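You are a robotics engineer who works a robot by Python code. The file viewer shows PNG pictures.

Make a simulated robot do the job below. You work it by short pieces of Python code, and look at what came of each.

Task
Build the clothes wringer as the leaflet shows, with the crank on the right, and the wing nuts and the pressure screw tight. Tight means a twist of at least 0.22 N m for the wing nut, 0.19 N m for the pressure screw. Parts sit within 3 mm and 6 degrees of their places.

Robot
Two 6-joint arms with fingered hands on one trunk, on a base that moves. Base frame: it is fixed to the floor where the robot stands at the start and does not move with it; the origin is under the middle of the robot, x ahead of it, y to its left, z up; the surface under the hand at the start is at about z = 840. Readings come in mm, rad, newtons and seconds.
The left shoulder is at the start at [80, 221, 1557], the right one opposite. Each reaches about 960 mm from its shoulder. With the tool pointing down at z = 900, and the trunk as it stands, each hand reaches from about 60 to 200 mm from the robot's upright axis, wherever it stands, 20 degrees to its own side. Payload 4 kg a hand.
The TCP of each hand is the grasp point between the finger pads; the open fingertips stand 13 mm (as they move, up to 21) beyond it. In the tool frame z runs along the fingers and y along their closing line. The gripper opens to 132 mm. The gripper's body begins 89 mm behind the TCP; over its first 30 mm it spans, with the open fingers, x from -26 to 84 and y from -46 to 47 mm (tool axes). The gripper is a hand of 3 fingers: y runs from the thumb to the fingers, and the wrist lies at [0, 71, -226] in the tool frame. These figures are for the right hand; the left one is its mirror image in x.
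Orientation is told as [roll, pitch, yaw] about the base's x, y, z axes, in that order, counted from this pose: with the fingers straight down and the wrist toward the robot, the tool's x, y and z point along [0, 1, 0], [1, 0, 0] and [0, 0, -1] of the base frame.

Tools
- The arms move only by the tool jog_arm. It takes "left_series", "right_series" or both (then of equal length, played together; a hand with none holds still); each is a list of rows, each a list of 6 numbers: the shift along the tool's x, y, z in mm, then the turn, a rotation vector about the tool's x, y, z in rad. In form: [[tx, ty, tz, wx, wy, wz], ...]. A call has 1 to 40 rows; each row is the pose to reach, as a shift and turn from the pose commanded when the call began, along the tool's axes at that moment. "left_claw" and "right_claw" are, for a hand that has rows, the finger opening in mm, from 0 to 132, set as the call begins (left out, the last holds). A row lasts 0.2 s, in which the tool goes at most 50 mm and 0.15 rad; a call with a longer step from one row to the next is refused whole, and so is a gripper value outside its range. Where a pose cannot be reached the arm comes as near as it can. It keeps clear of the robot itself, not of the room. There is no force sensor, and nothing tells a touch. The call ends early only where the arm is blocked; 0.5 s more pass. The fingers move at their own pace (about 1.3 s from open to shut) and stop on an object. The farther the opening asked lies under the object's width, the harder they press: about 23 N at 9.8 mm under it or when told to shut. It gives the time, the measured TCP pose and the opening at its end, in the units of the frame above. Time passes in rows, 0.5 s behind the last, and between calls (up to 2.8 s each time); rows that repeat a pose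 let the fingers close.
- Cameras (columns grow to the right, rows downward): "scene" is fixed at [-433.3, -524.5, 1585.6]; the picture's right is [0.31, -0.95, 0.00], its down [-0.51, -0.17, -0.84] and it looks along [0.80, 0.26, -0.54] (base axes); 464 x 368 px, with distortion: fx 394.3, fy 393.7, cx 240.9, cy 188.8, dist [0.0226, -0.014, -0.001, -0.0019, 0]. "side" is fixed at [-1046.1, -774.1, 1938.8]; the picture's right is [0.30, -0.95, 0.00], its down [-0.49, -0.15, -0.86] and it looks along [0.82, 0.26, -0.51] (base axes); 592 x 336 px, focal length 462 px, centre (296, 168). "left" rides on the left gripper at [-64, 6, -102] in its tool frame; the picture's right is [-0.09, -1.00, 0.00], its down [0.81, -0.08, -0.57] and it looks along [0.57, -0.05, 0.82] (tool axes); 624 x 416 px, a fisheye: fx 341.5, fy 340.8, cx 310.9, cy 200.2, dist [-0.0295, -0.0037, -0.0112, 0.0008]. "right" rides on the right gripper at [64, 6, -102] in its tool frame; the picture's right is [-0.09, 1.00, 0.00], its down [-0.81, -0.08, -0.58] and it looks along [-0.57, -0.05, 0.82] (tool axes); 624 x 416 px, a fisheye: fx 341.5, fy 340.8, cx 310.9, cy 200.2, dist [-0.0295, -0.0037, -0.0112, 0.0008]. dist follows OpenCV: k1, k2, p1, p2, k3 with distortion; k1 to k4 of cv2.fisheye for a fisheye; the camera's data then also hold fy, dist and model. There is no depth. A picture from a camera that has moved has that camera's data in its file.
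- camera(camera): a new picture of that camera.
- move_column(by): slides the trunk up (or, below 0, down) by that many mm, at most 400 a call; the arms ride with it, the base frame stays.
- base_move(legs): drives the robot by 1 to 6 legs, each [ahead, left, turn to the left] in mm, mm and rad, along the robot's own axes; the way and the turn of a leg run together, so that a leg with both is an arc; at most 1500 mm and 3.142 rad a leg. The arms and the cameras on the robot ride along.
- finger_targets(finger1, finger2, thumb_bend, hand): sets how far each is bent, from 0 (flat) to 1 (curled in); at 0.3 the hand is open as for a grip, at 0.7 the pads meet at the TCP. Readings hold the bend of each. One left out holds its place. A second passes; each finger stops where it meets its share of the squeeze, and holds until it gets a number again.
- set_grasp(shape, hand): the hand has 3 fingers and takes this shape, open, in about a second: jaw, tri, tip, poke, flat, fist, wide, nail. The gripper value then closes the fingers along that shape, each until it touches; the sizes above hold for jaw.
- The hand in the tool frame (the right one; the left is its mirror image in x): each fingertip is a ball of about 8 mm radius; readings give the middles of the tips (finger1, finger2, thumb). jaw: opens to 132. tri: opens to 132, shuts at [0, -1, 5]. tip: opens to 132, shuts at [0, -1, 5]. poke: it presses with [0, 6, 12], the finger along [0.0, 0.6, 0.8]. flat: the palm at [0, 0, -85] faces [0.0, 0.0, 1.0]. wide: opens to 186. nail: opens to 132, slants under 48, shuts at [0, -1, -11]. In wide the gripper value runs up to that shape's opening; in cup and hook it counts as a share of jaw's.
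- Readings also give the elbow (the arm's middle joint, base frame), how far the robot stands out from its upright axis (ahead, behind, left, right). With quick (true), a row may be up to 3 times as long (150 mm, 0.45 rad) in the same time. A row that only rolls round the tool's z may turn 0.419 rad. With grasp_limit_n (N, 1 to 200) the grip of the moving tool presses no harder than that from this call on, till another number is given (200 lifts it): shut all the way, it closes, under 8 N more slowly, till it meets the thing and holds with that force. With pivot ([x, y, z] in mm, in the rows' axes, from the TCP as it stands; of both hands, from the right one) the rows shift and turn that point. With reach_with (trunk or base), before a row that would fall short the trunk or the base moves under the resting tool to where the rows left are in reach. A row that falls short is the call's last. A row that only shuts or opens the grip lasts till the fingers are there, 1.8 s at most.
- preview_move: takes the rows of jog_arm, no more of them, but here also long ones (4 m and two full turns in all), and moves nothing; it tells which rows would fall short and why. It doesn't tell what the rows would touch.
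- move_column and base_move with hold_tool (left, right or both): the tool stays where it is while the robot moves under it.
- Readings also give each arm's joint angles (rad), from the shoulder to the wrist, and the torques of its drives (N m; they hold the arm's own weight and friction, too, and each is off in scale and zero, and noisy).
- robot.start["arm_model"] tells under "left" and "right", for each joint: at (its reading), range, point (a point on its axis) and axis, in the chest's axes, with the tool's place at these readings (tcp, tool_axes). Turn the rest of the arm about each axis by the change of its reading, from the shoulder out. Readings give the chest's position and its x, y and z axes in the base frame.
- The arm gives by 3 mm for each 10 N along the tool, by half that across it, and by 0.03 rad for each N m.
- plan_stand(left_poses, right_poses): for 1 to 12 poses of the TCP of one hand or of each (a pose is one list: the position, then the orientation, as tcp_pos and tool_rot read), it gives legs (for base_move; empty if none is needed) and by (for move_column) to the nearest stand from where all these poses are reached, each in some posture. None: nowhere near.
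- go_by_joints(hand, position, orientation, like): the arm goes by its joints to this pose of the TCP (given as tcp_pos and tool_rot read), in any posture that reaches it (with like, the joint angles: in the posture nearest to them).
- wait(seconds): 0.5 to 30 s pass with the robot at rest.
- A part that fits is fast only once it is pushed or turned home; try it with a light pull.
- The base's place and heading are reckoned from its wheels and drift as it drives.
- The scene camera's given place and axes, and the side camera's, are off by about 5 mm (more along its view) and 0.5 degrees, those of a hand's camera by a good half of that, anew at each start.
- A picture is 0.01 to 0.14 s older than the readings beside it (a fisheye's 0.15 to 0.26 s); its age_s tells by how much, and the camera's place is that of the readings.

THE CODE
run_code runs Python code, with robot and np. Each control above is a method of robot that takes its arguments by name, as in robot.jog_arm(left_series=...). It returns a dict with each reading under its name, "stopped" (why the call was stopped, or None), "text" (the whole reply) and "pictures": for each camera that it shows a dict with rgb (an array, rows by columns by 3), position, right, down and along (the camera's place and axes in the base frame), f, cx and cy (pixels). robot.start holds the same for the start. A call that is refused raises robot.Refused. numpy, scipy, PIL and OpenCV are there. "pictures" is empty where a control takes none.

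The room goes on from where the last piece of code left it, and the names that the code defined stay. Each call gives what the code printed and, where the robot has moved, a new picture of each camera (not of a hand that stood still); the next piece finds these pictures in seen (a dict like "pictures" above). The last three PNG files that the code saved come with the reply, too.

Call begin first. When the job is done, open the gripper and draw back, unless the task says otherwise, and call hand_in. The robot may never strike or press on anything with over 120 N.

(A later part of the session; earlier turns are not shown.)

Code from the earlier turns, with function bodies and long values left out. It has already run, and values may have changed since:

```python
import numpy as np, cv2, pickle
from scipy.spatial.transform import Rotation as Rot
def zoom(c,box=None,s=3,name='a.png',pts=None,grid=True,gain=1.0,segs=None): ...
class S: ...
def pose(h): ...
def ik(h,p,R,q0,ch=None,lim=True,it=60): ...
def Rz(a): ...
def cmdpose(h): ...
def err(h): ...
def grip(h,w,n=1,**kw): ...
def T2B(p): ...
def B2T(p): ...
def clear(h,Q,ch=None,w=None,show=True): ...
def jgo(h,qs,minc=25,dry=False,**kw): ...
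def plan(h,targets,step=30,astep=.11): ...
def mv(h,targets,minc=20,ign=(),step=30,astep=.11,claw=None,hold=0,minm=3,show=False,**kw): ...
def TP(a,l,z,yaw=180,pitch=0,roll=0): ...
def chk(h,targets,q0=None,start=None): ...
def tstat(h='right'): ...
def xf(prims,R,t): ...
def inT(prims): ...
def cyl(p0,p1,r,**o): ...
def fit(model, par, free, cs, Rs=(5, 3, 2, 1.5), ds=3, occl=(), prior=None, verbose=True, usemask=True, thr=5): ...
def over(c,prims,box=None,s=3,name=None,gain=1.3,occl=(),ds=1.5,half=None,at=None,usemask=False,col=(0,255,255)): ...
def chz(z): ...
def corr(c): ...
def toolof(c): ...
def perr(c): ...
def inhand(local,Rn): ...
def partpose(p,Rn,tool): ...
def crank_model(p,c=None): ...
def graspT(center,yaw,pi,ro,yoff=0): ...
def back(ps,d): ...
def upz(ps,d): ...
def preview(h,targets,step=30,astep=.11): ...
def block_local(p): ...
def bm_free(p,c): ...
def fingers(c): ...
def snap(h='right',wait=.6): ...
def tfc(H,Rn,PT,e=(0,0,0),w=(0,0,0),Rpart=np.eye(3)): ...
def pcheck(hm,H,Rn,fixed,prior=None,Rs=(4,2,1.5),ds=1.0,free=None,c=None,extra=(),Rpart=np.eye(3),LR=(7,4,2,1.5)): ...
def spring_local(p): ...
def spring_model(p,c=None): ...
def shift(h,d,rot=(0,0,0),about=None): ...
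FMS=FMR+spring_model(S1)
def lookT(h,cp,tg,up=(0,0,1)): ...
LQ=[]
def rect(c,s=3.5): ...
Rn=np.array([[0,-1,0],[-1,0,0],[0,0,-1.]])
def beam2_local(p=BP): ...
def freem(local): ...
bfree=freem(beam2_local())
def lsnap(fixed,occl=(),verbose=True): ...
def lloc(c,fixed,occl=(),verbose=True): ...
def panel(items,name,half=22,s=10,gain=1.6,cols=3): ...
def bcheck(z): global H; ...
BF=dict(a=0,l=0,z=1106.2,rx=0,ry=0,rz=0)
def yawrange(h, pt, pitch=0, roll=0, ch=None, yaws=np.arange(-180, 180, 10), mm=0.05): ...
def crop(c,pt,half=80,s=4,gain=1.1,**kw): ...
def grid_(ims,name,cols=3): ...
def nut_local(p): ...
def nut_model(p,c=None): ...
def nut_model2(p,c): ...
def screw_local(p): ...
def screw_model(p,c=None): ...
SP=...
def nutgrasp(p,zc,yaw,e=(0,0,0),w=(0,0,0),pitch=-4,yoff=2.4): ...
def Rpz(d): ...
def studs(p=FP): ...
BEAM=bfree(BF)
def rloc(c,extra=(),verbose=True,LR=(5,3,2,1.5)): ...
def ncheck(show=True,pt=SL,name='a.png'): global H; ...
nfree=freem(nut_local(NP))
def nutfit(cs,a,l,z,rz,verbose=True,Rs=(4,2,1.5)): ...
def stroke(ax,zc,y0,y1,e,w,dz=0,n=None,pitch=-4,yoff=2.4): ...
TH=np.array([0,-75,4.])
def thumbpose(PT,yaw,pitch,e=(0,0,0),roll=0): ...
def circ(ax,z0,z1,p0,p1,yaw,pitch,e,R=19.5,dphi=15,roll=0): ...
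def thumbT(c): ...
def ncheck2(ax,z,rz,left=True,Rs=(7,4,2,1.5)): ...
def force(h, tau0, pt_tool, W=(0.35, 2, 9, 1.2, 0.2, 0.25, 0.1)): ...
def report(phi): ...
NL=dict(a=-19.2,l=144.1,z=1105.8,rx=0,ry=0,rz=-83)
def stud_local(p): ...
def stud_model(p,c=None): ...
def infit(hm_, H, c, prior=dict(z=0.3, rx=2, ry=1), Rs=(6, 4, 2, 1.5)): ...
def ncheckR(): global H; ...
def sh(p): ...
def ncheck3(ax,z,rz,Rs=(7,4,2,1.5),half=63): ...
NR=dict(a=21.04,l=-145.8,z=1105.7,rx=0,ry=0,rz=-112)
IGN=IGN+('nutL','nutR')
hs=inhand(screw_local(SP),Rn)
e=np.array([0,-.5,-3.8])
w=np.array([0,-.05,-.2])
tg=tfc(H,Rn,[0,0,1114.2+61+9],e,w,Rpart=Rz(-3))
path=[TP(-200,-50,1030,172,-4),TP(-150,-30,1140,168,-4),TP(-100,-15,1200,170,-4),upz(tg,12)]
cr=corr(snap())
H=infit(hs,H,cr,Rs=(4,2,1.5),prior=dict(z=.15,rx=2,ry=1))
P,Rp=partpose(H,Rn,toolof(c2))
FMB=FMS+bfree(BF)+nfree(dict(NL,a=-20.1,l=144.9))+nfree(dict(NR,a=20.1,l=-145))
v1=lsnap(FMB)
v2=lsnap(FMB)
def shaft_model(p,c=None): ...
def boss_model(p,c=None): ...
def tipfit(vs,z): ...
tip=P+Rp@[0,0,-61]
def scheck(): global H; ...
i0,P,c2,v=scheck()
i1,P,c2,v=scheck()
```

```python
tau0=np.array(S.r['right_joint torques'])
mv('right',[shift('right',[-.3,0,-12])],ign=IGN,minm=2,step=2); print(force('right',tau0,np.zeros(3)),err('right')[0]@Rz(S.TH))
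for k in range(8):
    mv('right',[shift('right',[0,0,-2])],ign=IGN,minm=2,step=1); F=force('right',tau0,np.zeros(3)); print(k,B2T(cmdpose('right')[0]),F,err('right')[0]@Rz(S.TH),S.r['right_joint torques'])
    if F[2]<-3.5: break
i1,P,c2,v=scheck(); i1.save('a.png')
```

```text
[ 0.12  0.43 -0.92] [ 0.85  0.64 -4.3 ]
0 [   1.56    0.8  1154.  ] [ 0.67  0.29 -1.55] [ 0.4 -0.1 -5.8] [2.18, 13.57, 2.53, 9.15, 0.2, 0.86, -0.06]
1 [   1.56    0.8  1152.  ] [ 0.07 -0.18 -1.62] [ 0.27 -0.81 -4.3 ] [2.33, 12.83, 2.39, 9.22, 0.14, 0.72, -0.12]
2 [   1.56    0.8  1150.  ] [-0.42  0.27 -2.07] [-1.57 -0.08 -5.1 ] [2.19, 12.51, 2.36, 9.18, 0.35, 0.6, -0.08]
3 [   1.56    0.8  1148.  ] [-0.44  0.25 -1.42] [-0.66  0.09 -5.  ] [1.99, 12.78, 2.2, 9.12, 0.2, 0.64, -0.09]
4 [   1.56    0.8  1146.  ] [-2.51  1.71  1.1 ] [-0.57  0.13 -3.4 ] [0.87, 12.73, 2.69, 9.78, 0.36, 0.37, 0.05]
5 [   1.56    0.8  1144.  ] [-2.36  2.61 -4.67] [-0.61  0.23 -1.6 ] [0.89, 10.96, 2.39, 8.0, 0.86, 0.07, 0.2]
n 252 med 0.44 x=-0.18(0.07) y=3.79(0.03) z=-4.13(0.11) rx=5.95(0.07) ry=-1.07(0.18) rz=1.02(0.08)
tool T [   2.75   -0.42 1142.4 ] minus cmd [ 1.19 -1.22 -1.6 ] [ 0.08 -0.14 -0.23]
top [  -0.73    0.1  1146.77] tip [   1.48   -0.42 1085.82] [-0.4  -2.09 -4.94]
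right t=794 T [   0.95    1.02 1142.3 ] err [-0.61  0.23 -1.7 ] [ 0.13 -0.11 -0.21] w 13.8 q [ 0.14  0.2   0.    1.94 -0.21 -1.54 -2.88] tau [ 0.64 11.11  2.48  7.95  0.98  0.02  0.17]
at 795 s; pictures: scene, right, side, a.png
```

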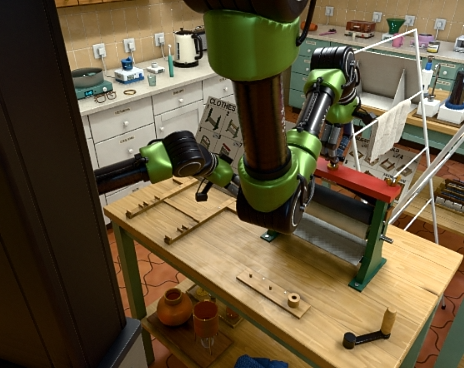

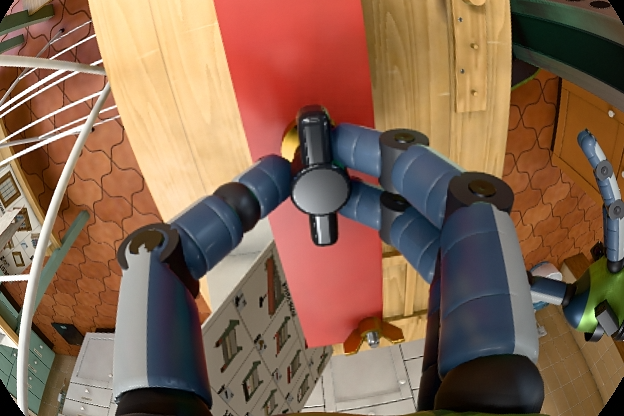

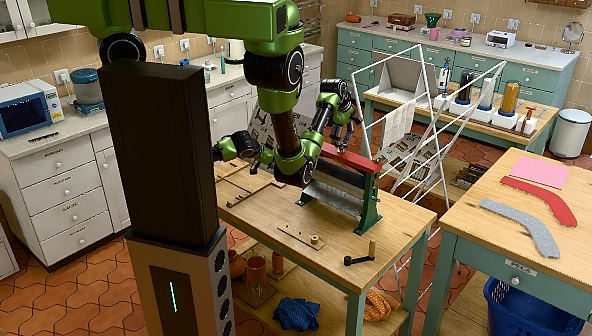

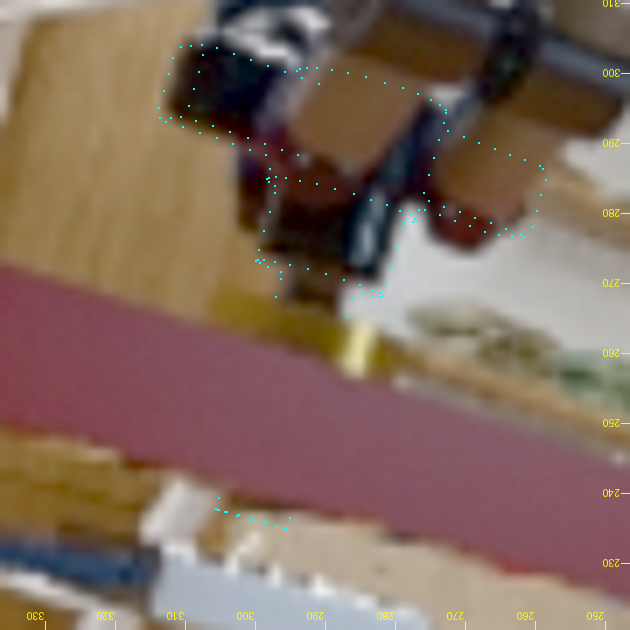

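```python
mv('right',[shift('right',[.4,-.5,.8])],ign=IGN,minm=2)
p0_,R0_=cmdpose('right'); ab=T2B([-1.2,.5,1140]); ps=[(ab+Rz(-k*5)@(p0_-ab)+[0,0,-k*.03],Rz(-k*5)@R0_) for k in range(1,12)]
mv('right',ps,ign=IGN,minm=2); tstat()
grip('right',36,4)
sfree=freem(screw_local(SP))
cr=corr(snap()); g0=dict(a=0,l=0,z=1146.8,rx=0,ry=0,rz=-58); c2=rloc(cr,sfree(g0)); e,w=perr(c2)
s1=fit(sfree,g0,['a','l','z','rz'],[c2],Rs=(10,6,4,2,1.5),ds=.7,usemask=False,prior=dict(a=.1,l=.1,z=2),occl=BEAM[:2]+fingers(c2))
v=lsnap(FMB,verbose=False)
grid_([over(c2,sfree(s1),(230,90,410,270),s=4,gain=1.6,ds=1.5),over(v,sfree(dict(s1,a=-.9,l=.8)),at=T2B([0,0,1115]),half=45,s=8,gain=1.8,ds=2.5,occl=bfree(BF)[:2]).rotate(180)],'a.png',2)
```

```text
right t=798 T [  -1.38   -0.64 1143.6 ] err [-1.83  1.57 -0.87] [-0.04 -0.12 -0.21] w 13.8 q [ 0.08  0.29  0.    1.81 -0.66 -1.89 -2.07] tau [ 1.67 13.15  2.17  8.06 -0.04 -0.42 -0.31]
width 35.9 bend [0.59, 0.59, 0.59]
n 131 med 0.15 x=0.98(0.08) y=-0.52(0.11) z=0.62(0.10) rx=-0.02(0.03) ry=-0.02(0.03) rz=0.03(0.02)
tool T [   0.97   -3.14 1140.77] minus cmd [ 0.52 -0.93 -3.7 ] [-0.02 -0.1  -0.21]
n 273 med 0.67 a=-0.09(0.06) l=-0.01(0.04) z=1147.90(0.12) rz=-57.29(0.07)
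at 801 s; pictures: scene, right, side, a.png
```

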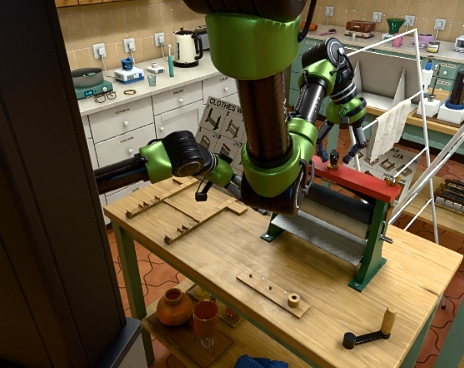

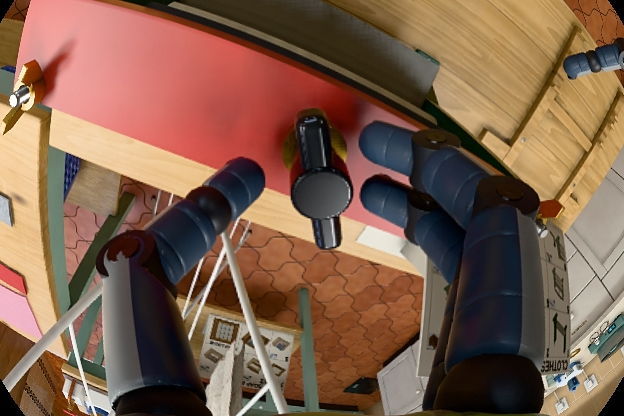

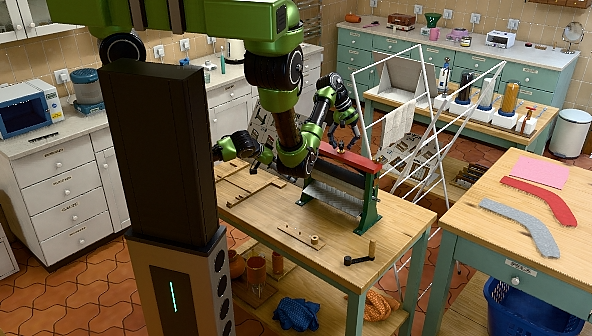

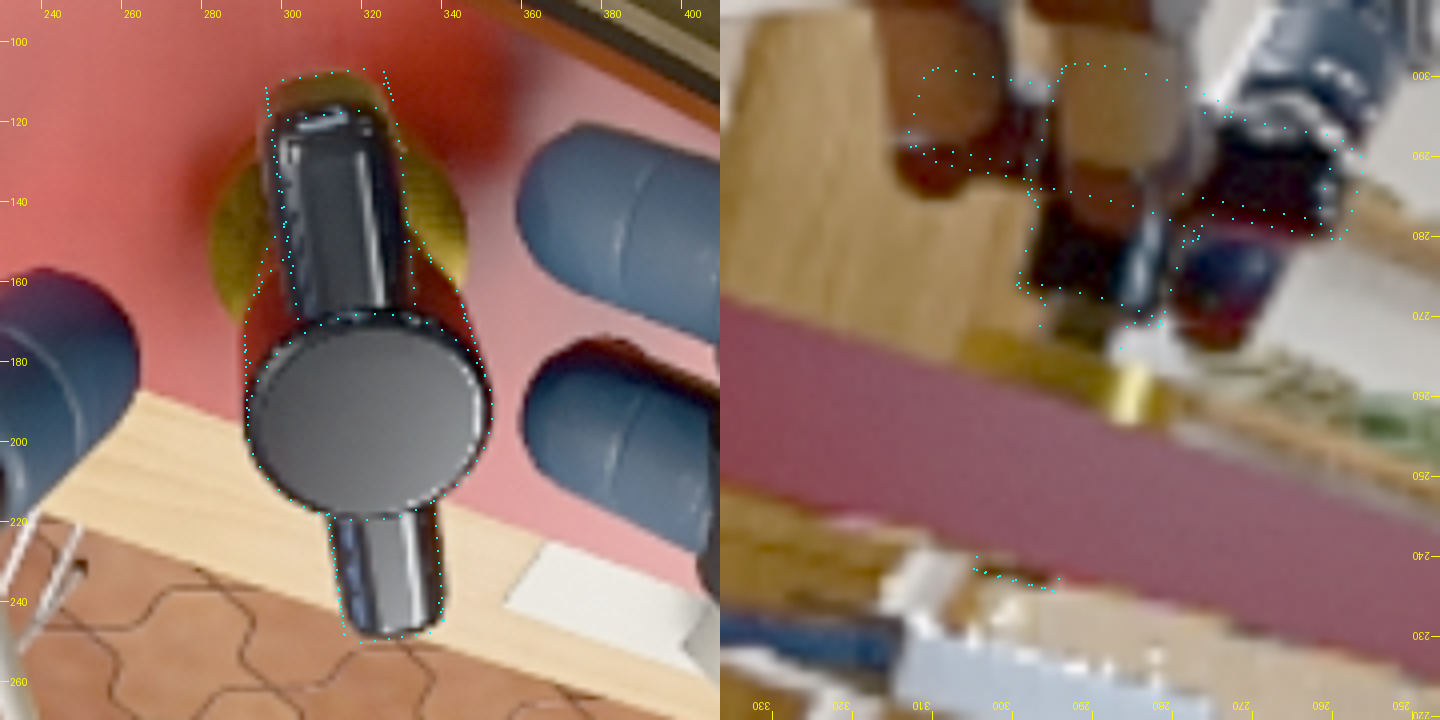

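```python
mv('right',[shift('right',[0,0,12]),TP(0,0,1172,135,-4),TP(-20,0,1182,165,0)],ign=IGN,minm=0,dry=True) if False else None
print(chk('right',[shift('right',[0,0,22])]))
mv('right',[shift('right',[0,0,23])],ign=IGN,minm=-1,step=8)
mv('right',[TP(0,0,1175,140,-2),TP(-20,0,1182,168,0)],ign=IGN,minm=-1)
jgo('left',[LQ[3]])
grip('right',132,3,grasp_limit_n=200)
AXC=np.array([0.,0.]); YW=170; e=np.array([.9,-.7,-3.9])
s0=circ(AXC,1139,1139,123,123,YW,0,e,R=24)[0]
ps,Q=plan('right',[upz(s0,35),s0]+circ(AXC,1139,1133,123,-237,YW,0,e,R=24)); clear('right',Q,w=132)
mv('right',[upz(s0,35)],ign=IGN); mv('right',[s0],ign=IGN,step=6)
def scheck2(z,rz,Rs=(8,5,3,1.5)):
    cr=corr(snap()); g0=dict(a=0,l=0,z=z,rx=0,ry=0,rz=rz); c2=rloc(cr,sfree(g0),verbose=False); perr(c2); tstat(); t=thumbT(c2)
    print('thumb',t,'R %.1f phi %.1f'%(np.hypot(*t[:2]),np.degrees(np.arctan2(t[1],t[0]))),'tip',c2['tips'][2])
    s=fit(sfree,g0,['a','l','z','rz'],[c2],Rs=Rs,ds=.7,usemask=False,prior=dict(a=.03,l=.03,z=2),occl=BEAM[:2]+fingers(c2))
    v=lsnap(FMB,verbose=False)
    return s,[over(c2,sfree(s),at=T2B([0,0,1135]),half=75,s=4,gain=1.6,ds=2),over(v,sfree(dict(s,a=-.9,l=.8)),at=T2B([0,0,1112]),half=50,s=6,gain=1.8,ds=2.5,occl=bfree(BF)[:2]).rotate(180)]
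s,i0=scheck2(1147.9,-57.3); tau0=np.array(S.r['right_joint torques']); phi=123
mv('right',circ(AXC,1139,1137.7,phi,-290,YW,0,e,R=23.8),ign=IGN,hold=1); phi=-290; report(phi)
s,i1=scheck2(1146.4,phi-123)
grid_(i0+i1,'a.png',2)
```

```text
[   0.45   -2.21 1166.47] [ 0.08  0.34  0.    1.82 -0.67 -1.94 -2.12] lim 7 beam 45
None
{'table': 154, 'parts': 145, 'postL': 96, 'postR': 239, 'tray': 110, 'rollers': 103, 'rack': 407, 'screw': 211, 'crank': 326, 'table2': 626, 'beam': 110, 'nutL': 105, 'nutR': 254, 'leaf': 206, 'other': 104, 'lim': 51}
width 131.2 bend [0.3, 0.3, 0.3]
{'table': 287, 'parts': 337, 'postL': 102, 'postR': 103, 'tray': 202, 'rollers': 49, 'rack': 238, 'screw': 266, 'crank': 309, 'table2': 488, 'beam': 21, 'nutL': 89, 'nutR': 91, 'leaf': 232, 'other': 60, 'lim': 25}
tool T [ -87.54   33.22 1142.14] minus cmd [ 0.29 -0.64 -4.76] [-0.06  0.14 -0.22]
right t=812 T [ -88.34   33.66 1142.9 ] err [-0.51 -0.19 -4.  ] [-0.04  0.12 -0.28] w 131.2 q [-0.04 -0.02  0.    2.19 -0.39 -1.58 -2.63] tau [ 1.77  8.86  2.4   9.41  0.08  0.83 -0.07]
thumb [ -13.58   19.68 1138.77] R 23.9 phi 124.6 tip [0.2, -75.2, 3.2]
n 237 med 0.5 a=-0.01(0.03) l=0.02(0.02) z=1148.33(0.06) rz=-58.30(0.10)
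phi -290 F [ 3.72 -1.88 -1.49] Ft 4.1 lag 1.5 tip [0.0, -75.9, 4.0] [ 3.24 10.64  2.19  9.26 -0.4   1.26 -0.16]
tool T [ -66.08   36.63 1140.76] minus cmd [ 0.54  0.55 -4.84] [-0.04  0.15 -0.1 ]
right t=819 T [ -66.97   36.91 1141.4 ] err [-0.35  0.82 -4.2 ] [-0.06  0.3  -0.05] w 131.3 q [-0.02  0.04  0.    2.13 -0.38 -1.56 -2.65] tau [ 2.77  9.9   2.04  9.65 -0.57  1.07 -0.17]
thumb [   8.63   23.33 1136.57] R 24.9 phi 69.7 tip [0.0, -75.9, 4.0]
n 226 med 0.59 a=0.01(0.03) l=0.00(0.02) z=1146.54(0.08) rz=-414.34(0.14)
at 820 s; pictures: scene, right, left, side, a.png
```

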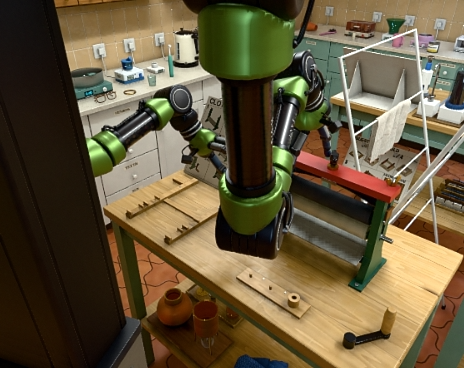

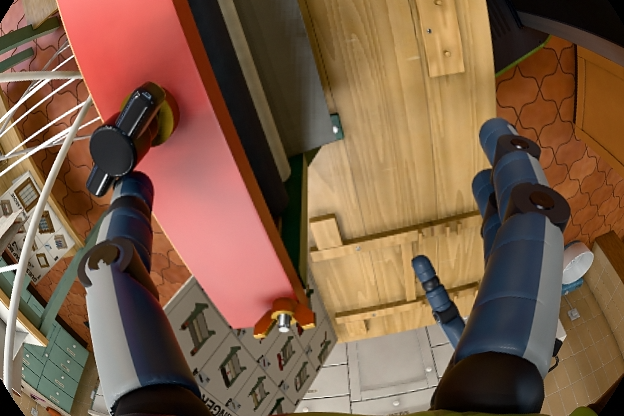

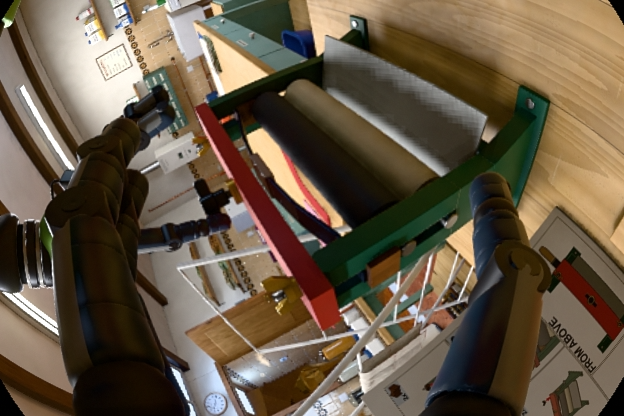

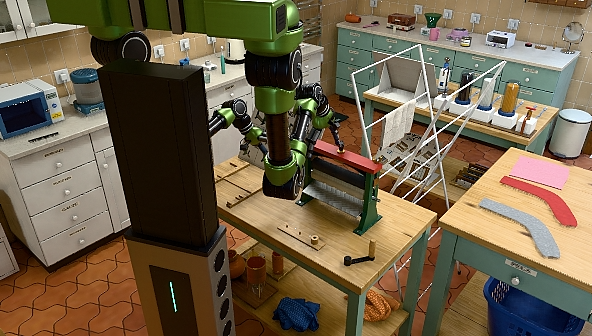

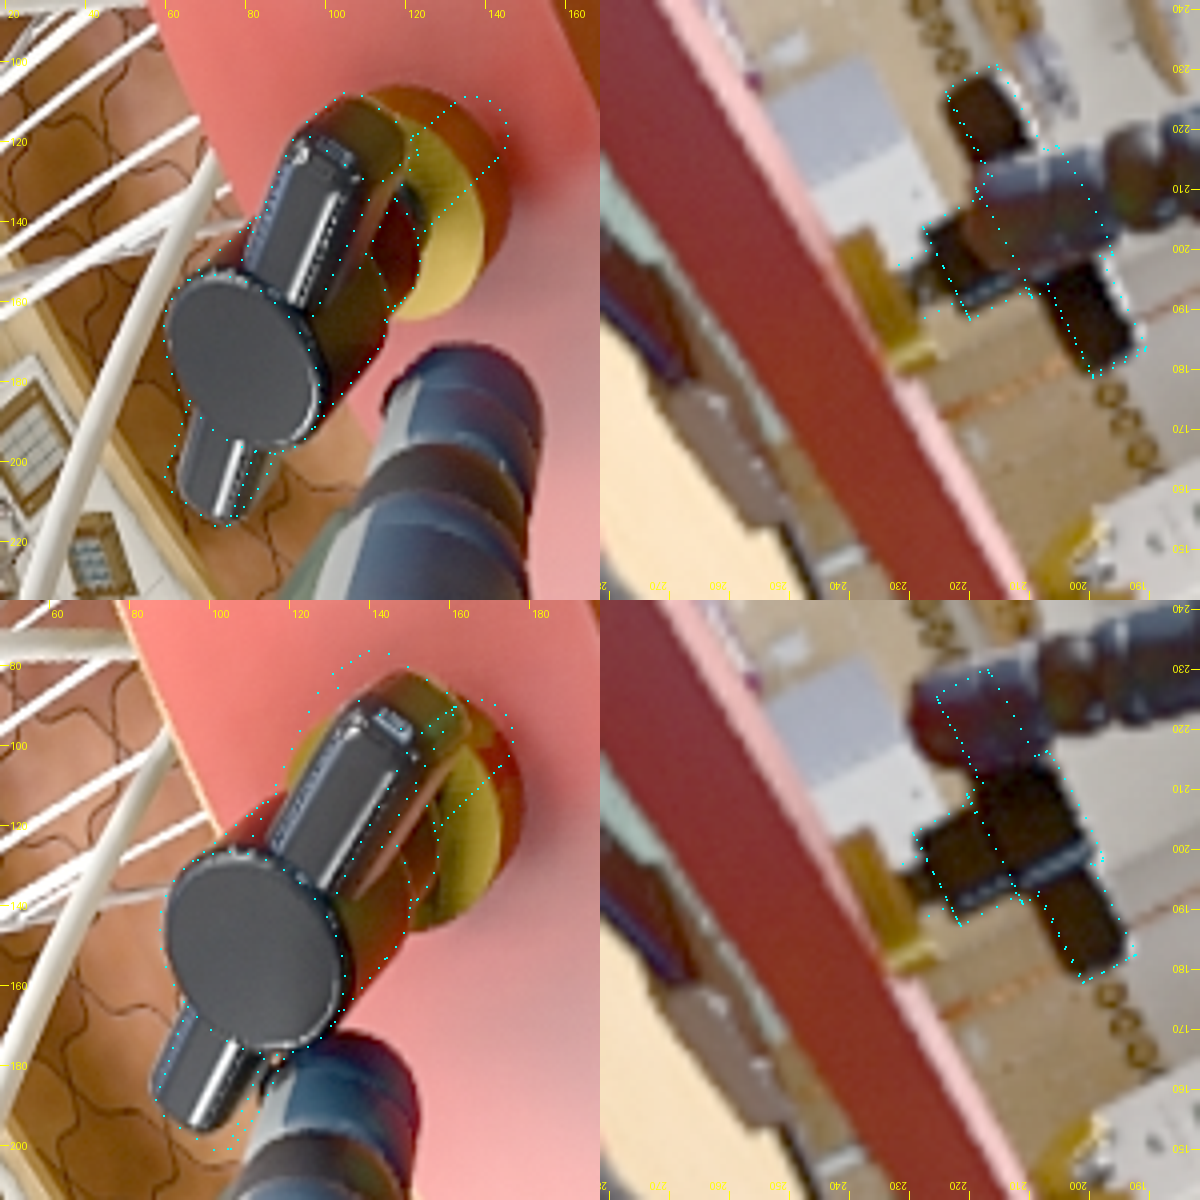

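```python
zs=lambda phi:max(1139+(phi-123)/360*1.4,1133)
mv('right',circ(AXC,zs(phi),zs(-830),phi,-830,YW,0,e,R=23.8),ign=IGN,hold=1); phi=-830; report(phi)
for k in range(34):
    mv('right',circ(AXC,zs(phi),zs(phi-25),phi,phi-25,YW,0,e,R=23.8,dphi=12.5)[1:],ign=IGN); phi-=25
    if report(phi)>6.3: break
s,i1=scheck2(1147.9+(phi+0-66)/360*1.5,phi-118)
grid_(i1,'a.png',2)
```

```text
phi -830 F [-0.06  1.04 -2.05] Ft 0.4 lag -2.4 tip [0.0, -73.5, 5.2] [ 1.51  8.76  2.38  9.08  0.63  0.59 -0.06]
phi -855 F [-2.03  2.    0.28] Ft 2.9 lag -2.0 tip [-0.2, -75.2, 4.1] [0.55 7.09 2.46 9.23 0.59 0.57 0.05]
phi -880 F [-1.08  2.2   0.81] Ft 2.4 lag -1.5 tip [0.3, -73.7, 3.8] [0.61 7.56 2.34 9.75 0.59 0.88 0.07]
phi -905 F [0.47 3.   0.01] Ft 3.0 lag -0.8 tip [-0.4, -75.0, 4.3] [0.39 8.81 2.31 9.3  0.75 1.19 0.09]
phi -930 F [0.89 2.43 1.02] Ft 2.6 lag 0.0 tip [-0.9, -74.4, 4.6] [0.63 9.78 2.39 9.46 0.5  1.39 0.01]
phi -955 F [1.94 0.47 0.12] Ft 1.9 lag 1.1 tip [-0.1, -75.0, 4.5] [ 1.73 10.15  2.44  9.33  0.06  1.31 -0.07]
phi -980 F [ 4.95 -0.15 -1.33] Ft 4.9 lag 2.2 tip [0.0, -74.0, 3.4] [ 2.54 10.85  2.37  9.41 -0.08  1.75 -0.14]
phi -1005 F [ 2.01 -1.36  0.59] Ft 2.3 lag 3.2 tip [-0.6, -75.6, 2.9] [ 2.54  9.88  2.5   9.36 -0.42  1.26 -0.22]
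phi -1030 F [ 1.45 -2.18  0.42] Ft 2.5 lag 3.5 tip [0.0, -75.6, 3.7] [ 2.97 10.77  2.27  9.33 -0.54  0.99 -0.2 ]
phi -1055 F [ 0.79 -3.57 -0.35] Ft 3.6 lag 2.3 tip [-0.5, -74.7, 4.3] [ 3.82 10.05  2.09  9.84 -0.64  0.63 -0.27]
phi -1080 F [-0.33 -3.14 -0.42] Ft 3.1 lag 1.6 tip [0.4, -76.4, 3.5] [ 3.26  8.56  2.28  9.11 -0.65  0.44 -0.19]
phi -1105 F [-2.66 -2.51 -0.79] Ft 3.4 lag 0.5 tip [0.3, -76.1, 3.9] [ 2.82  7.85  2.37  8.98 -0.31 -0.08 -0.2 ]
phi -1130 F [-2.68 -1.14 -1.41] Ft 2.8 lag -0.3 tip [-0.4, -74.7, 4.5] [ 2.34  7.98  2.38  9.2   0.16 -0.09 -0.13]
phi -1155 F [-4.31  0.41  1.1 ] Ft 4.1 lag 0.2 tip [-0.4, -74.7, 4.5] [ 1.15  7.61  2.26  9.37  0.26  0.01 -0.04]
phi -1180 F [-3.32  1.47  0.64] Ft 3.5 lag -1.6 tip [-0.4, -74.7, 4.5] [0.71 7.05 2.31 9.3  0.49 0.26 0.03]
phi -1205 F [-2.77  1.73  0.81] Ft 3.3 lag -2.5 tip [-0.4, -74.7, 4.5] [0.6  7.3  2.33 9.31 0.53 0.45 0.  ]
phi -1230 F [-0.31  2.08 -0.66] Ft 2.0 lag -0.5 tip [-0.4, -74.7, 4.5] [0.89 8.5  2.26 9.43 0.72 0.82 0.03]
phi -1255 F [ 1.02  2.17 -1.15] Ft 2.1 lag -1.4 tip [-0.2, -74.4, 3.6] [ 1.04  9.07  2.6   9.48  0.75  1.09 -0.01]
phi -1280 F [ 2.16  2.89 -0.04] Ft 3.5 lag 2.6 tip [-0.4, -75.1, 3.9] [0.58 9.76 2.28 9.18 0.59 1.55 0.1 ]
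phi -1305 F [ 5.7   3.54 -0.45] Ft 6.5 lag 1.6 tip [-0.5, -71.8, 5.5] [ 0.83 11.56  2.34  9.57  0.59  2.33  0.16]
tool T [ -93.66   30.03 1138.51] minus cmd [-2.07 -0.52 -2.84] [-0.1   0.37 -0.64]
right t=846 T [ -95.11   31.93 1138.8 ] err [-3.52  1.38 -2.55] [-0.01  0.29 -0.56] w 131.6 q [-0.04 -0.03  0.    2.2  -0.39 -1.58 -2.63] tau [ 1.88 11.8   2.26  9.56  0.33  2.8   0.09]
thumb [ -22.19   16.29 1133.68] R 27.5 phi 143.7 tip [0.3, -72.8, 4.4]
n 179 med 0.3 a=0.00(0.03) l=-0.00(0.02) z=1142.10(0.06) rz=-1421.37(0.28)
at 847 s; pictures: scene, right, side, a.png
```

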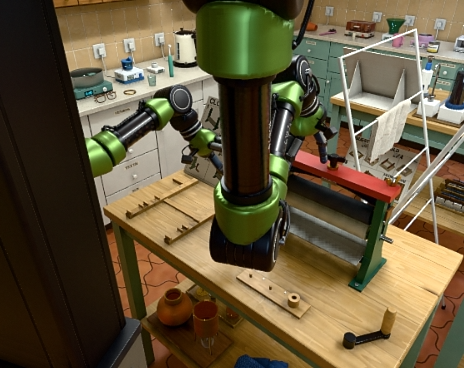

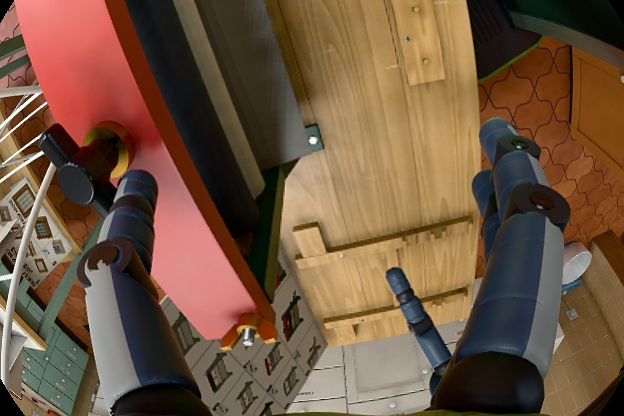

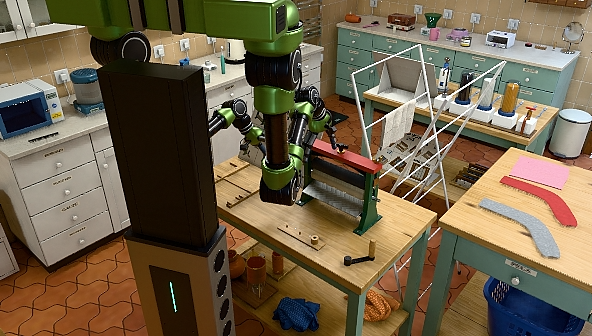

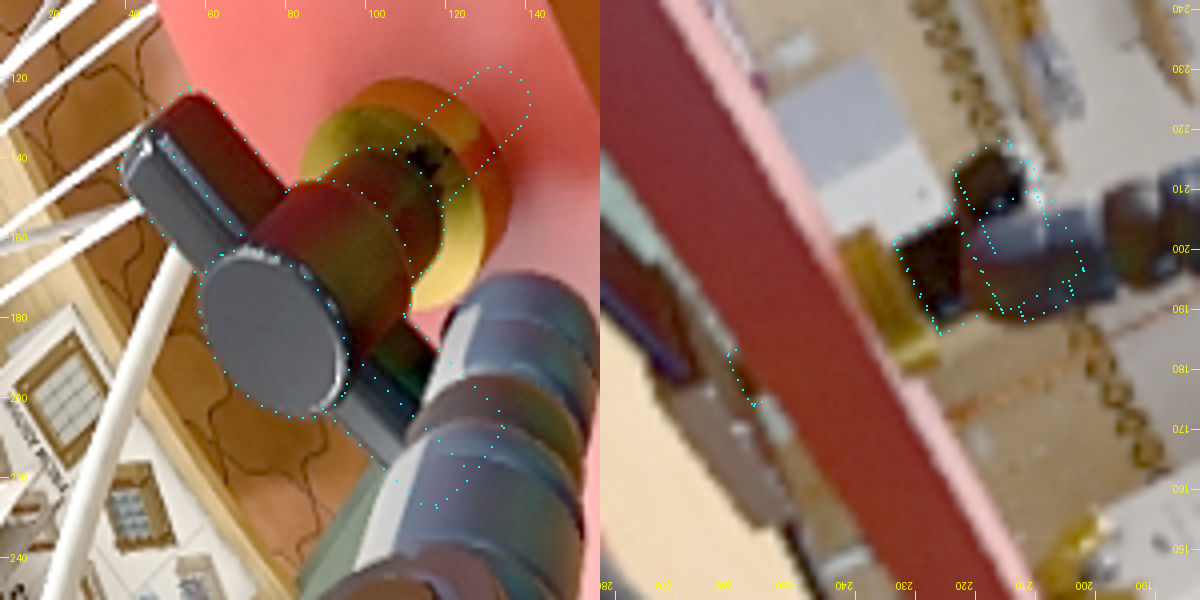

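```python
def thumb_now():
    p,R=pose('right'); return B2T(p+R@np.array(S.r['right_fingertips'][2]))+np.array([1.2,-.8,0])
def barcmd(th,dl,rc=19.0,z=1133.3):
    u=np.array([np.cos(np.radians(th)),np.sin(np.radians(th))]); n=np.array([-u[1],u[0]]); p=rc*u+(13-dl)*n
    return thumbpose([p[0],p[1],z],YW,0,e)
def barstate(th_prev):
    t=thumb_now(); R=np.hypot(*t[:2]); ph=np.degrees(np.arctan2(t[1],t[0])); th=ph-np.degrees(np.arcsin(min(1,13/R))); th=th_prev+(th-th_prev+180)%360-180
    F=force('right',tau0,TH); n=np.array([np.sin(np.radians(th)),-np.cos(np.radians(th))]); u=np.array([-n[1],n[0]])
    tq=(t[1]*F[0]-t[0]*F[1])/1000
    print('bar %.0f rz %.0f'%(th,th-90),'R %.1f'%R,'Fn %.1f Fr %.1f Fz %.1f'%(F[:2]@n,F[:2]@u,F[2]),'torque(raw) %.3f'%tq,S.r['right_fingertips'][2]); return th,F[:2]@n,tq
th=-1421.4+90; dl=4.0
mv('right',[barcmd(th,dl)],ign=IGN,step=2); th_,Fn,tq=barstate(th)
thc=th
for k in range(22):
    thc-=7; dl=min(dl+.25,12)
    thc=max(thc,th_-14); mv('right',[barcmd(thc,dl)],ign=IGN,step=2); th_,Fn,tq=barstate(th_)
    if Fn>13: break
s,i1=scheck2(1141.6,th_-90)
grid_(i1,'a.png',2)
```

```text
bar -1330 rz -1420 R 26.5 Fn 11.6 Fr -3.9 Fz -0.3 torque(raw) 0.216 [0.5, -73.2, 4.7]
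bar -1338 rz -1428 R 25.6 Fn 15.0 Fr -1.6 Fz -0.8 torque(raw) 0.309 [-0.1, -74.8, 4.6]
tool T [ -91.64   31.45 1137.59] minus cmd [-4.49  0.87 -3.61] [-0.11  0.34 -0.62]
right t=850 T [ -92.07   33.46 1137.2 ] err [-4.91  2.89 -4.  ] [-0.07  0.25 -0.62] w 131.6 q [-0.04 -0.03  0.    2.18 -0.39 -1.57 -2.63] tau [ 2.92 13.83  2.34  9.28 -0.52  4.2   0.13]
thumb [ -18.32   17.79 1132.79] R 25.5 phi 135.9 tip [-0.1, -74.6, 4.4]
n 187 med 0.29 a=0.00(0.03) l=-0.01(0.02) z=1142.22(0.07) rz=-1431.37(0.28)
at 850 s; pictures: scene, side, a.png
```

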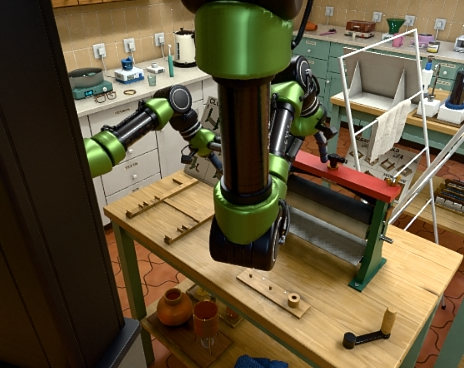

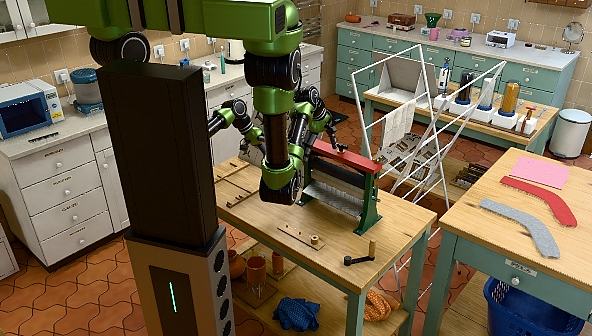

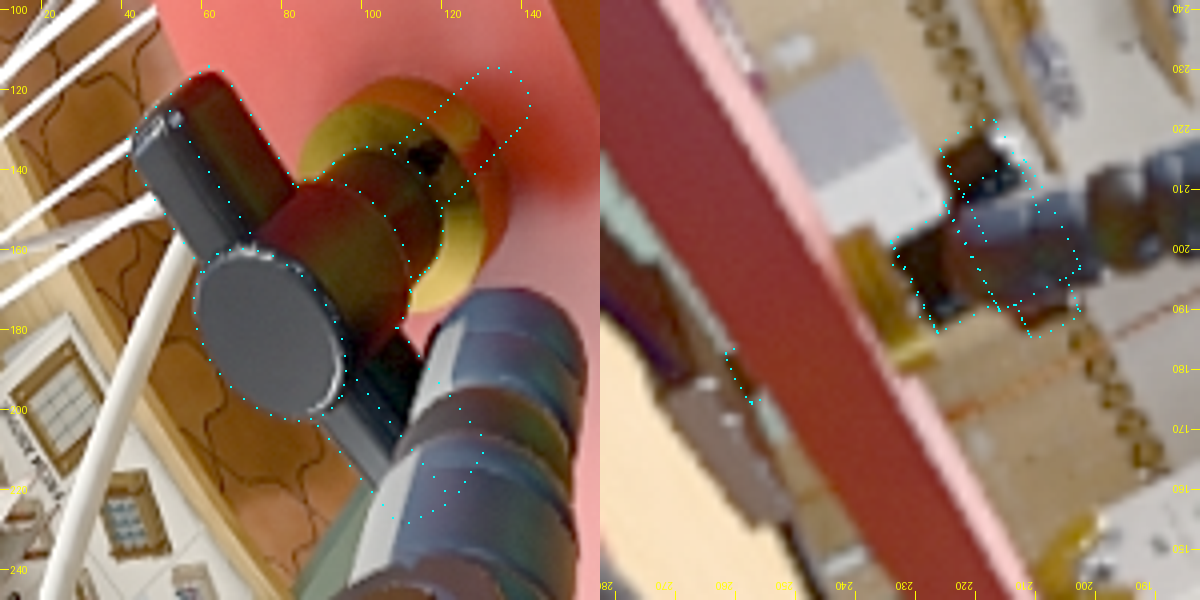

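```python
th=-1431.4+90
mv('right',[barcmd(th,-8,rc=16)],ign=IGN,step=3); barstate(th)
mv('right',[shift('right',[0,0,45])],ign=IGN,step=10)
mv('right',[TP(-60,-90,1190,160)],ign=IGN,show=True)
cands=[]
for cp in ([-190,60,1084],[-200,100,1084],[-220,40,1084]):
  for up in ((0,0,-1),(0,.5,-1),(0,-.5,-1),(0,1,-.3),(0,-1,-.3)):
    for tz in (1082,1050):
      ps_=lookT('left',cp,[0,0,tz],up); q,e1,e2=ik('left',*ps_,LQ[4])
      if e1<1 and e2<.01:
        c_=clear('left',[q],show=False); print(cp,up,tz,q,{k:int(v) for k,v in c_.items() if v<60})
```

```text
bar -1336 rz -1426 R 20.7 Fn 0.9 Fr -0.8 Fz 0.1 torque(raw) 0.004 [-0.3, -83.0, 0.6]
{'table': 305, 'parts': 391, 'postL': 148, 'postR': 53, 'tray': 248, 'rollers': 95, 'rack': 259, 'screw': 298, 'crank': 301, 'table2': 462, 'beam': 67, 'nutL': 135, 'nutR': 48, 'leaf': 288, 'other': 98, 'lim': 18}
[-190, 60, 1084] (0, 0, -1) 1082 [-1.08  0.23  0.    1.39 -1.11 -1.2  -0.71] {'postL': 36, 'rollers': 13, 'beam': 9, 'nutL': 22, 'other': 0}
[-190, 60, 1084] (0, 0, -1) 1050 [-1.07  0.28  0.    1.34 -1.   -1.27 -0.86] {'postL': 35, 'rollers': 15, 'beam': 25, 'nutL': 24, 'other': -4}
[-190, 60, 1084] (0, 0.5, -1) 1082 [-1.17  0.3   0.    1.17 -1.51 -1.3  -0.72] {'postL': 42, 'rollers': 32, 'beam': 10, 'nutL': 27, 'other': -4}
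[-190, 60, 1084] (0, 0.5, -1) 1050 [-1.16  0.33  0.    1.15 -1.4  -1.3  -0.88] {'postL': 42, 'rollers': 15, 'beam': 6, 'nutL': 30, 'other': -12}
[-190, 60, 1084] (0, -0.5, -1) 1082 [-0.96  0.18  0.    1.51 -0.68 -1.1  -0.71] {'postL': 36, 'rollers': 15, 'beam': 35, 'nutL': 38, 'other': 30}
[-190, 60, 1084] (0, -0.5, -1) 1050 [-0.95  0.24  0.    1.46 -0.58 -1.22 -0.82] {'postL': 39, 'rollers': 23, 'beam': 48, 'nutL': 52, 'other': 44}
[-190, 60, 1084] (0, 1, -0.3) 1082 [-1.21  0.63  0.    0.24 -2.19 -1.64 -0.62] {'rollers': 41, 'beam': 47, 'other': 27, 'lim': 20}
[-190, 60, 1084] (0, 1, -0.3) 1050 [-1.21  0.48  0.    0.59 -2.08 -1.42 -0.86] {'rollers': 49, 'beam': 23, 'other': 30, 'lim': 55}
[-190, 60, 1084] (0, -1, -0.3) 1082 [-0.73  0.14  0.    1.45  0.23 -0.88 -0.84] {'rollers': 30, 'beam': 57, 'other': 46}
[-190, 60, 1084] (0, -1, -0.3) 1050 [-0.72  0.19  0.    1.41  0.26 -1.03 -0.8 ] {'tray': 57, 'rollers': 43, 'beam': 36, 'other': 56}
[-200, 100, 1084] (0, 0, -1) 1082 [-1.01  0.1   0.    1.55 -1.02 -1.01 -0.87] {'postL': 24, 'rollers': 19, 'beam': 16, 'nutL': 21, 'other': 45}
[-200, 100, 1084] (0, 0, -1) 1050 [-1.    0.15  0.    1.52 -0.93 -1.09 -1.02] {'postL': 24, 'rollers': 21, 'beam': 27, 'nutL': 24, 'other': 37}
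[-200, 100, 1084] (0, 0.5, -1) 1082 [-1.11  0.13  0.    1.4  -1.48 -1.08 -0.8 ] {'postL': 29, 'rollers': 35, 'beam': 17, 'nutL': 13, 'other': 26}
[-200, 100, 1084] (0, 0.5, -1) 1050 [-1.1   0.16  0.    1.39 -1.35 -1.09 -0.97] {'postL': 29, 'rollers': 22, 'beam': 14, 'nutL': 17, 'other': 21}
[-200, 100, 1084] (0, -0.5, -1) 1082 [-0.88  0.09  0.    1.62 -0.54 -0.97 -0.96] {'postL': 31, 'rollers': 23, 'beam': 37, 'nutL': 37, 'other': 50}
[-200, 100, 1084] (0, -0.5, -1) 1050 [-0.87  0.15  0.    1.57 -0.48 -1.11 -1.05] {'postL': 33, 'rollers': 29, 'beam': 48, 'nutL': 50, 'other': 57}
[-200, 100, 1084] (0, 1, -0.3) 1082 [-1.16  0.27  0.    0.88 -2.27 -1.33 -0.72] {'beam': 54, 'nutL': 59, 'lim': 58}
[-200, 100, 1084] (0, 1, -0.3) 1050 [-1.16  0.23  0.    1.   -2.14 -1.19 -0.87] {'rollers': 58, 'beam': 34, 'nutL': 51, 'other': 52}
[-200, 100, 1084] (0, -1, -0.3) 1082 [-0.63  0.13  0.    1.48  0.41 -0.96 -1.15] {'postL': 59, 'rollers': 44, 'other': 56}
[-200, 100, 1084] (0, -1, -0.3) 1050 [-0.62  0.17  0.    1.43  0.4  -1.1  -1.08] {'rollers': 56, 'beam': 57}
[-220, 40, 1084] (0, 0, -1) 1082 [-1.17  0.23  0.    1.38 -1.15 -1.39 -0.62] {'postL': 57, 'rollers': 48, 'beam': 43, 'nutL': 47, 'other': -29}
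[-220, 40, 1084] (0, 0, -1) 1050 [-1.15  0.28  0.    1.35 -1.05 -1.43 -0.74] {'postL': 59, 'rollers': 50, 'beam': 50, 'nutL': 58, 'other': -34, 'lim': 57}
[-220, 40, 1084] (0, 0.5, -1) 1082 [-1.24  0.33  0.    1.11 -1.5  -1.49 -0.69] {'rollers': 58, 'beam': 44, 'nutL': 46, 'other': -21, 'lim': 51}
[-220, 40, 1084] (0, 0.5, -1) 1050 [-1.23  0.36  0.    1.1  -1.41 -1.48 -0.82] {'rollers': 48, 'beam': 41, 'nutL': 46, 'other': -24, 'lim': 52}
[-220, 40, 1084] (0, -0.5, -1) 1082 [-1.05  0.15  0.    1.54 -0.76 -1.24 -0.54] {'rollers': 50, 'beam': 58, 'other': 16}
[-220, 40, 1084] (0, -0.5, -1) 1050 [-1.03  0.2   0.    1.5  -0.66 -1.33 -0.64] {'rollers': 56, 'other': 15}
[-220, 40, 1084] (0, 1, -0.3) 1050 [-1.28  0.64  0.    0.26 -2.01 -1.65 -0.8 ] {'beam': 49, 'other': 1, 'lim': 22}
[-220, 40, 1084] (0, -1, -0.3) 1082 [-0.82  0.05  0.    1.56  0.04 -0.86 -0.55] {'rollers': 58, 'other': 32}
[-220, 40, 1084] (0, -1, -0.3) 1050 [-0.8   0.09  0.    1.53  0.1  -1.01 -0.55] {'beam': 58, 'other': 44}
at 855 s; pictures: scene, right, side
```

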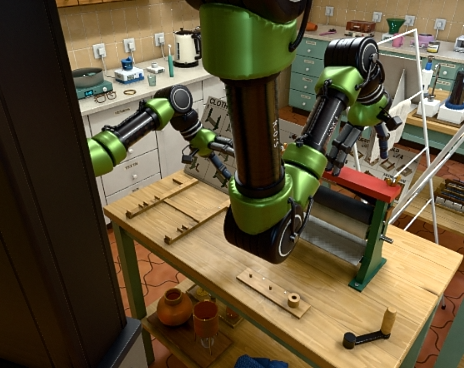

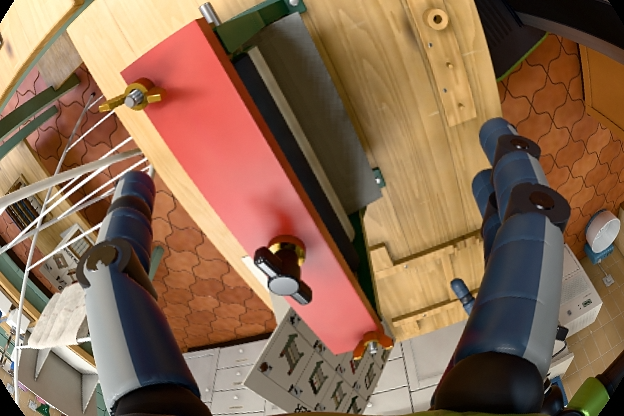

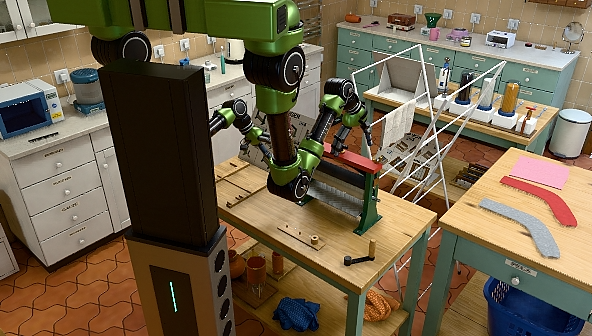

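```python
LQ5=[-0.87,0.15,0,1.57,-0.48,-1.11,-1.05]
jgo('left',[LQ[4],LQ5],minc=22)
v=lsnap(FMB); print(B2T(v['position']),S.r['right_fingertips'])
cr=corr(snap()); c2=rloc(cr,sfree(s)); s2=fit(sfree,dict(s),['a','l','z','rz'],[c2],Rs=(8,5,3,1.5),ds=.7,usemask=False,prior=dict(a=.03,l=.03,z=2),occl=BEAM[:2]+fingers(c2))
over(v,sfree(dict(s2,a=-.9,l=.8))+FMS,at=T2B([0,0,1105]),half=70,s=10,gain=1.8,ds=3,occl=bfree(BF)[:2]).rotate(180).save('a.png')
zoom(v,None,3,None,gain=1.5,grid=False).rotate(180).save('b.png')
```

```text
{'table': 158, 'parts': 148, 'postL': 32, 'postR': 131, 'tray': 98, 'rollers': 27, 'rack': 341, 'screw': 204, 'crank': 265, 'table2': 530, 'beam': 46, 'nutL': 48, 'nutR': 143, 'leaf': 185, 'other': 56, 'lim': 57}
n 1000 med 0.57 x=-0.15(0.15) y=0.27(0.18) z=-0.54(0.15) rx=0.20(0.02) ry=-0.07(0.04) rz=-0.09(0.04)
[-195.82   99.   1080.89] [[12.0, 73.7, 5.3], [-11.8, 73.9, 5.4], [0.5, -75.0, 4.0]]
n 250 med 0.16 x=0.85(0.11) y=-1.59(0.10) z=-0.07(0.14) rx=-0.06(0.02) ry=-0.02(0.03) rz=0.04(0.02)
n 265 med 0.44 a=-0.01(0.03) l=-0.00(0.03) z=1142.39(0.07) rz=-1432.07(0.21)
at 859 s; pictures: scene, left, side, a.png, b.png
```

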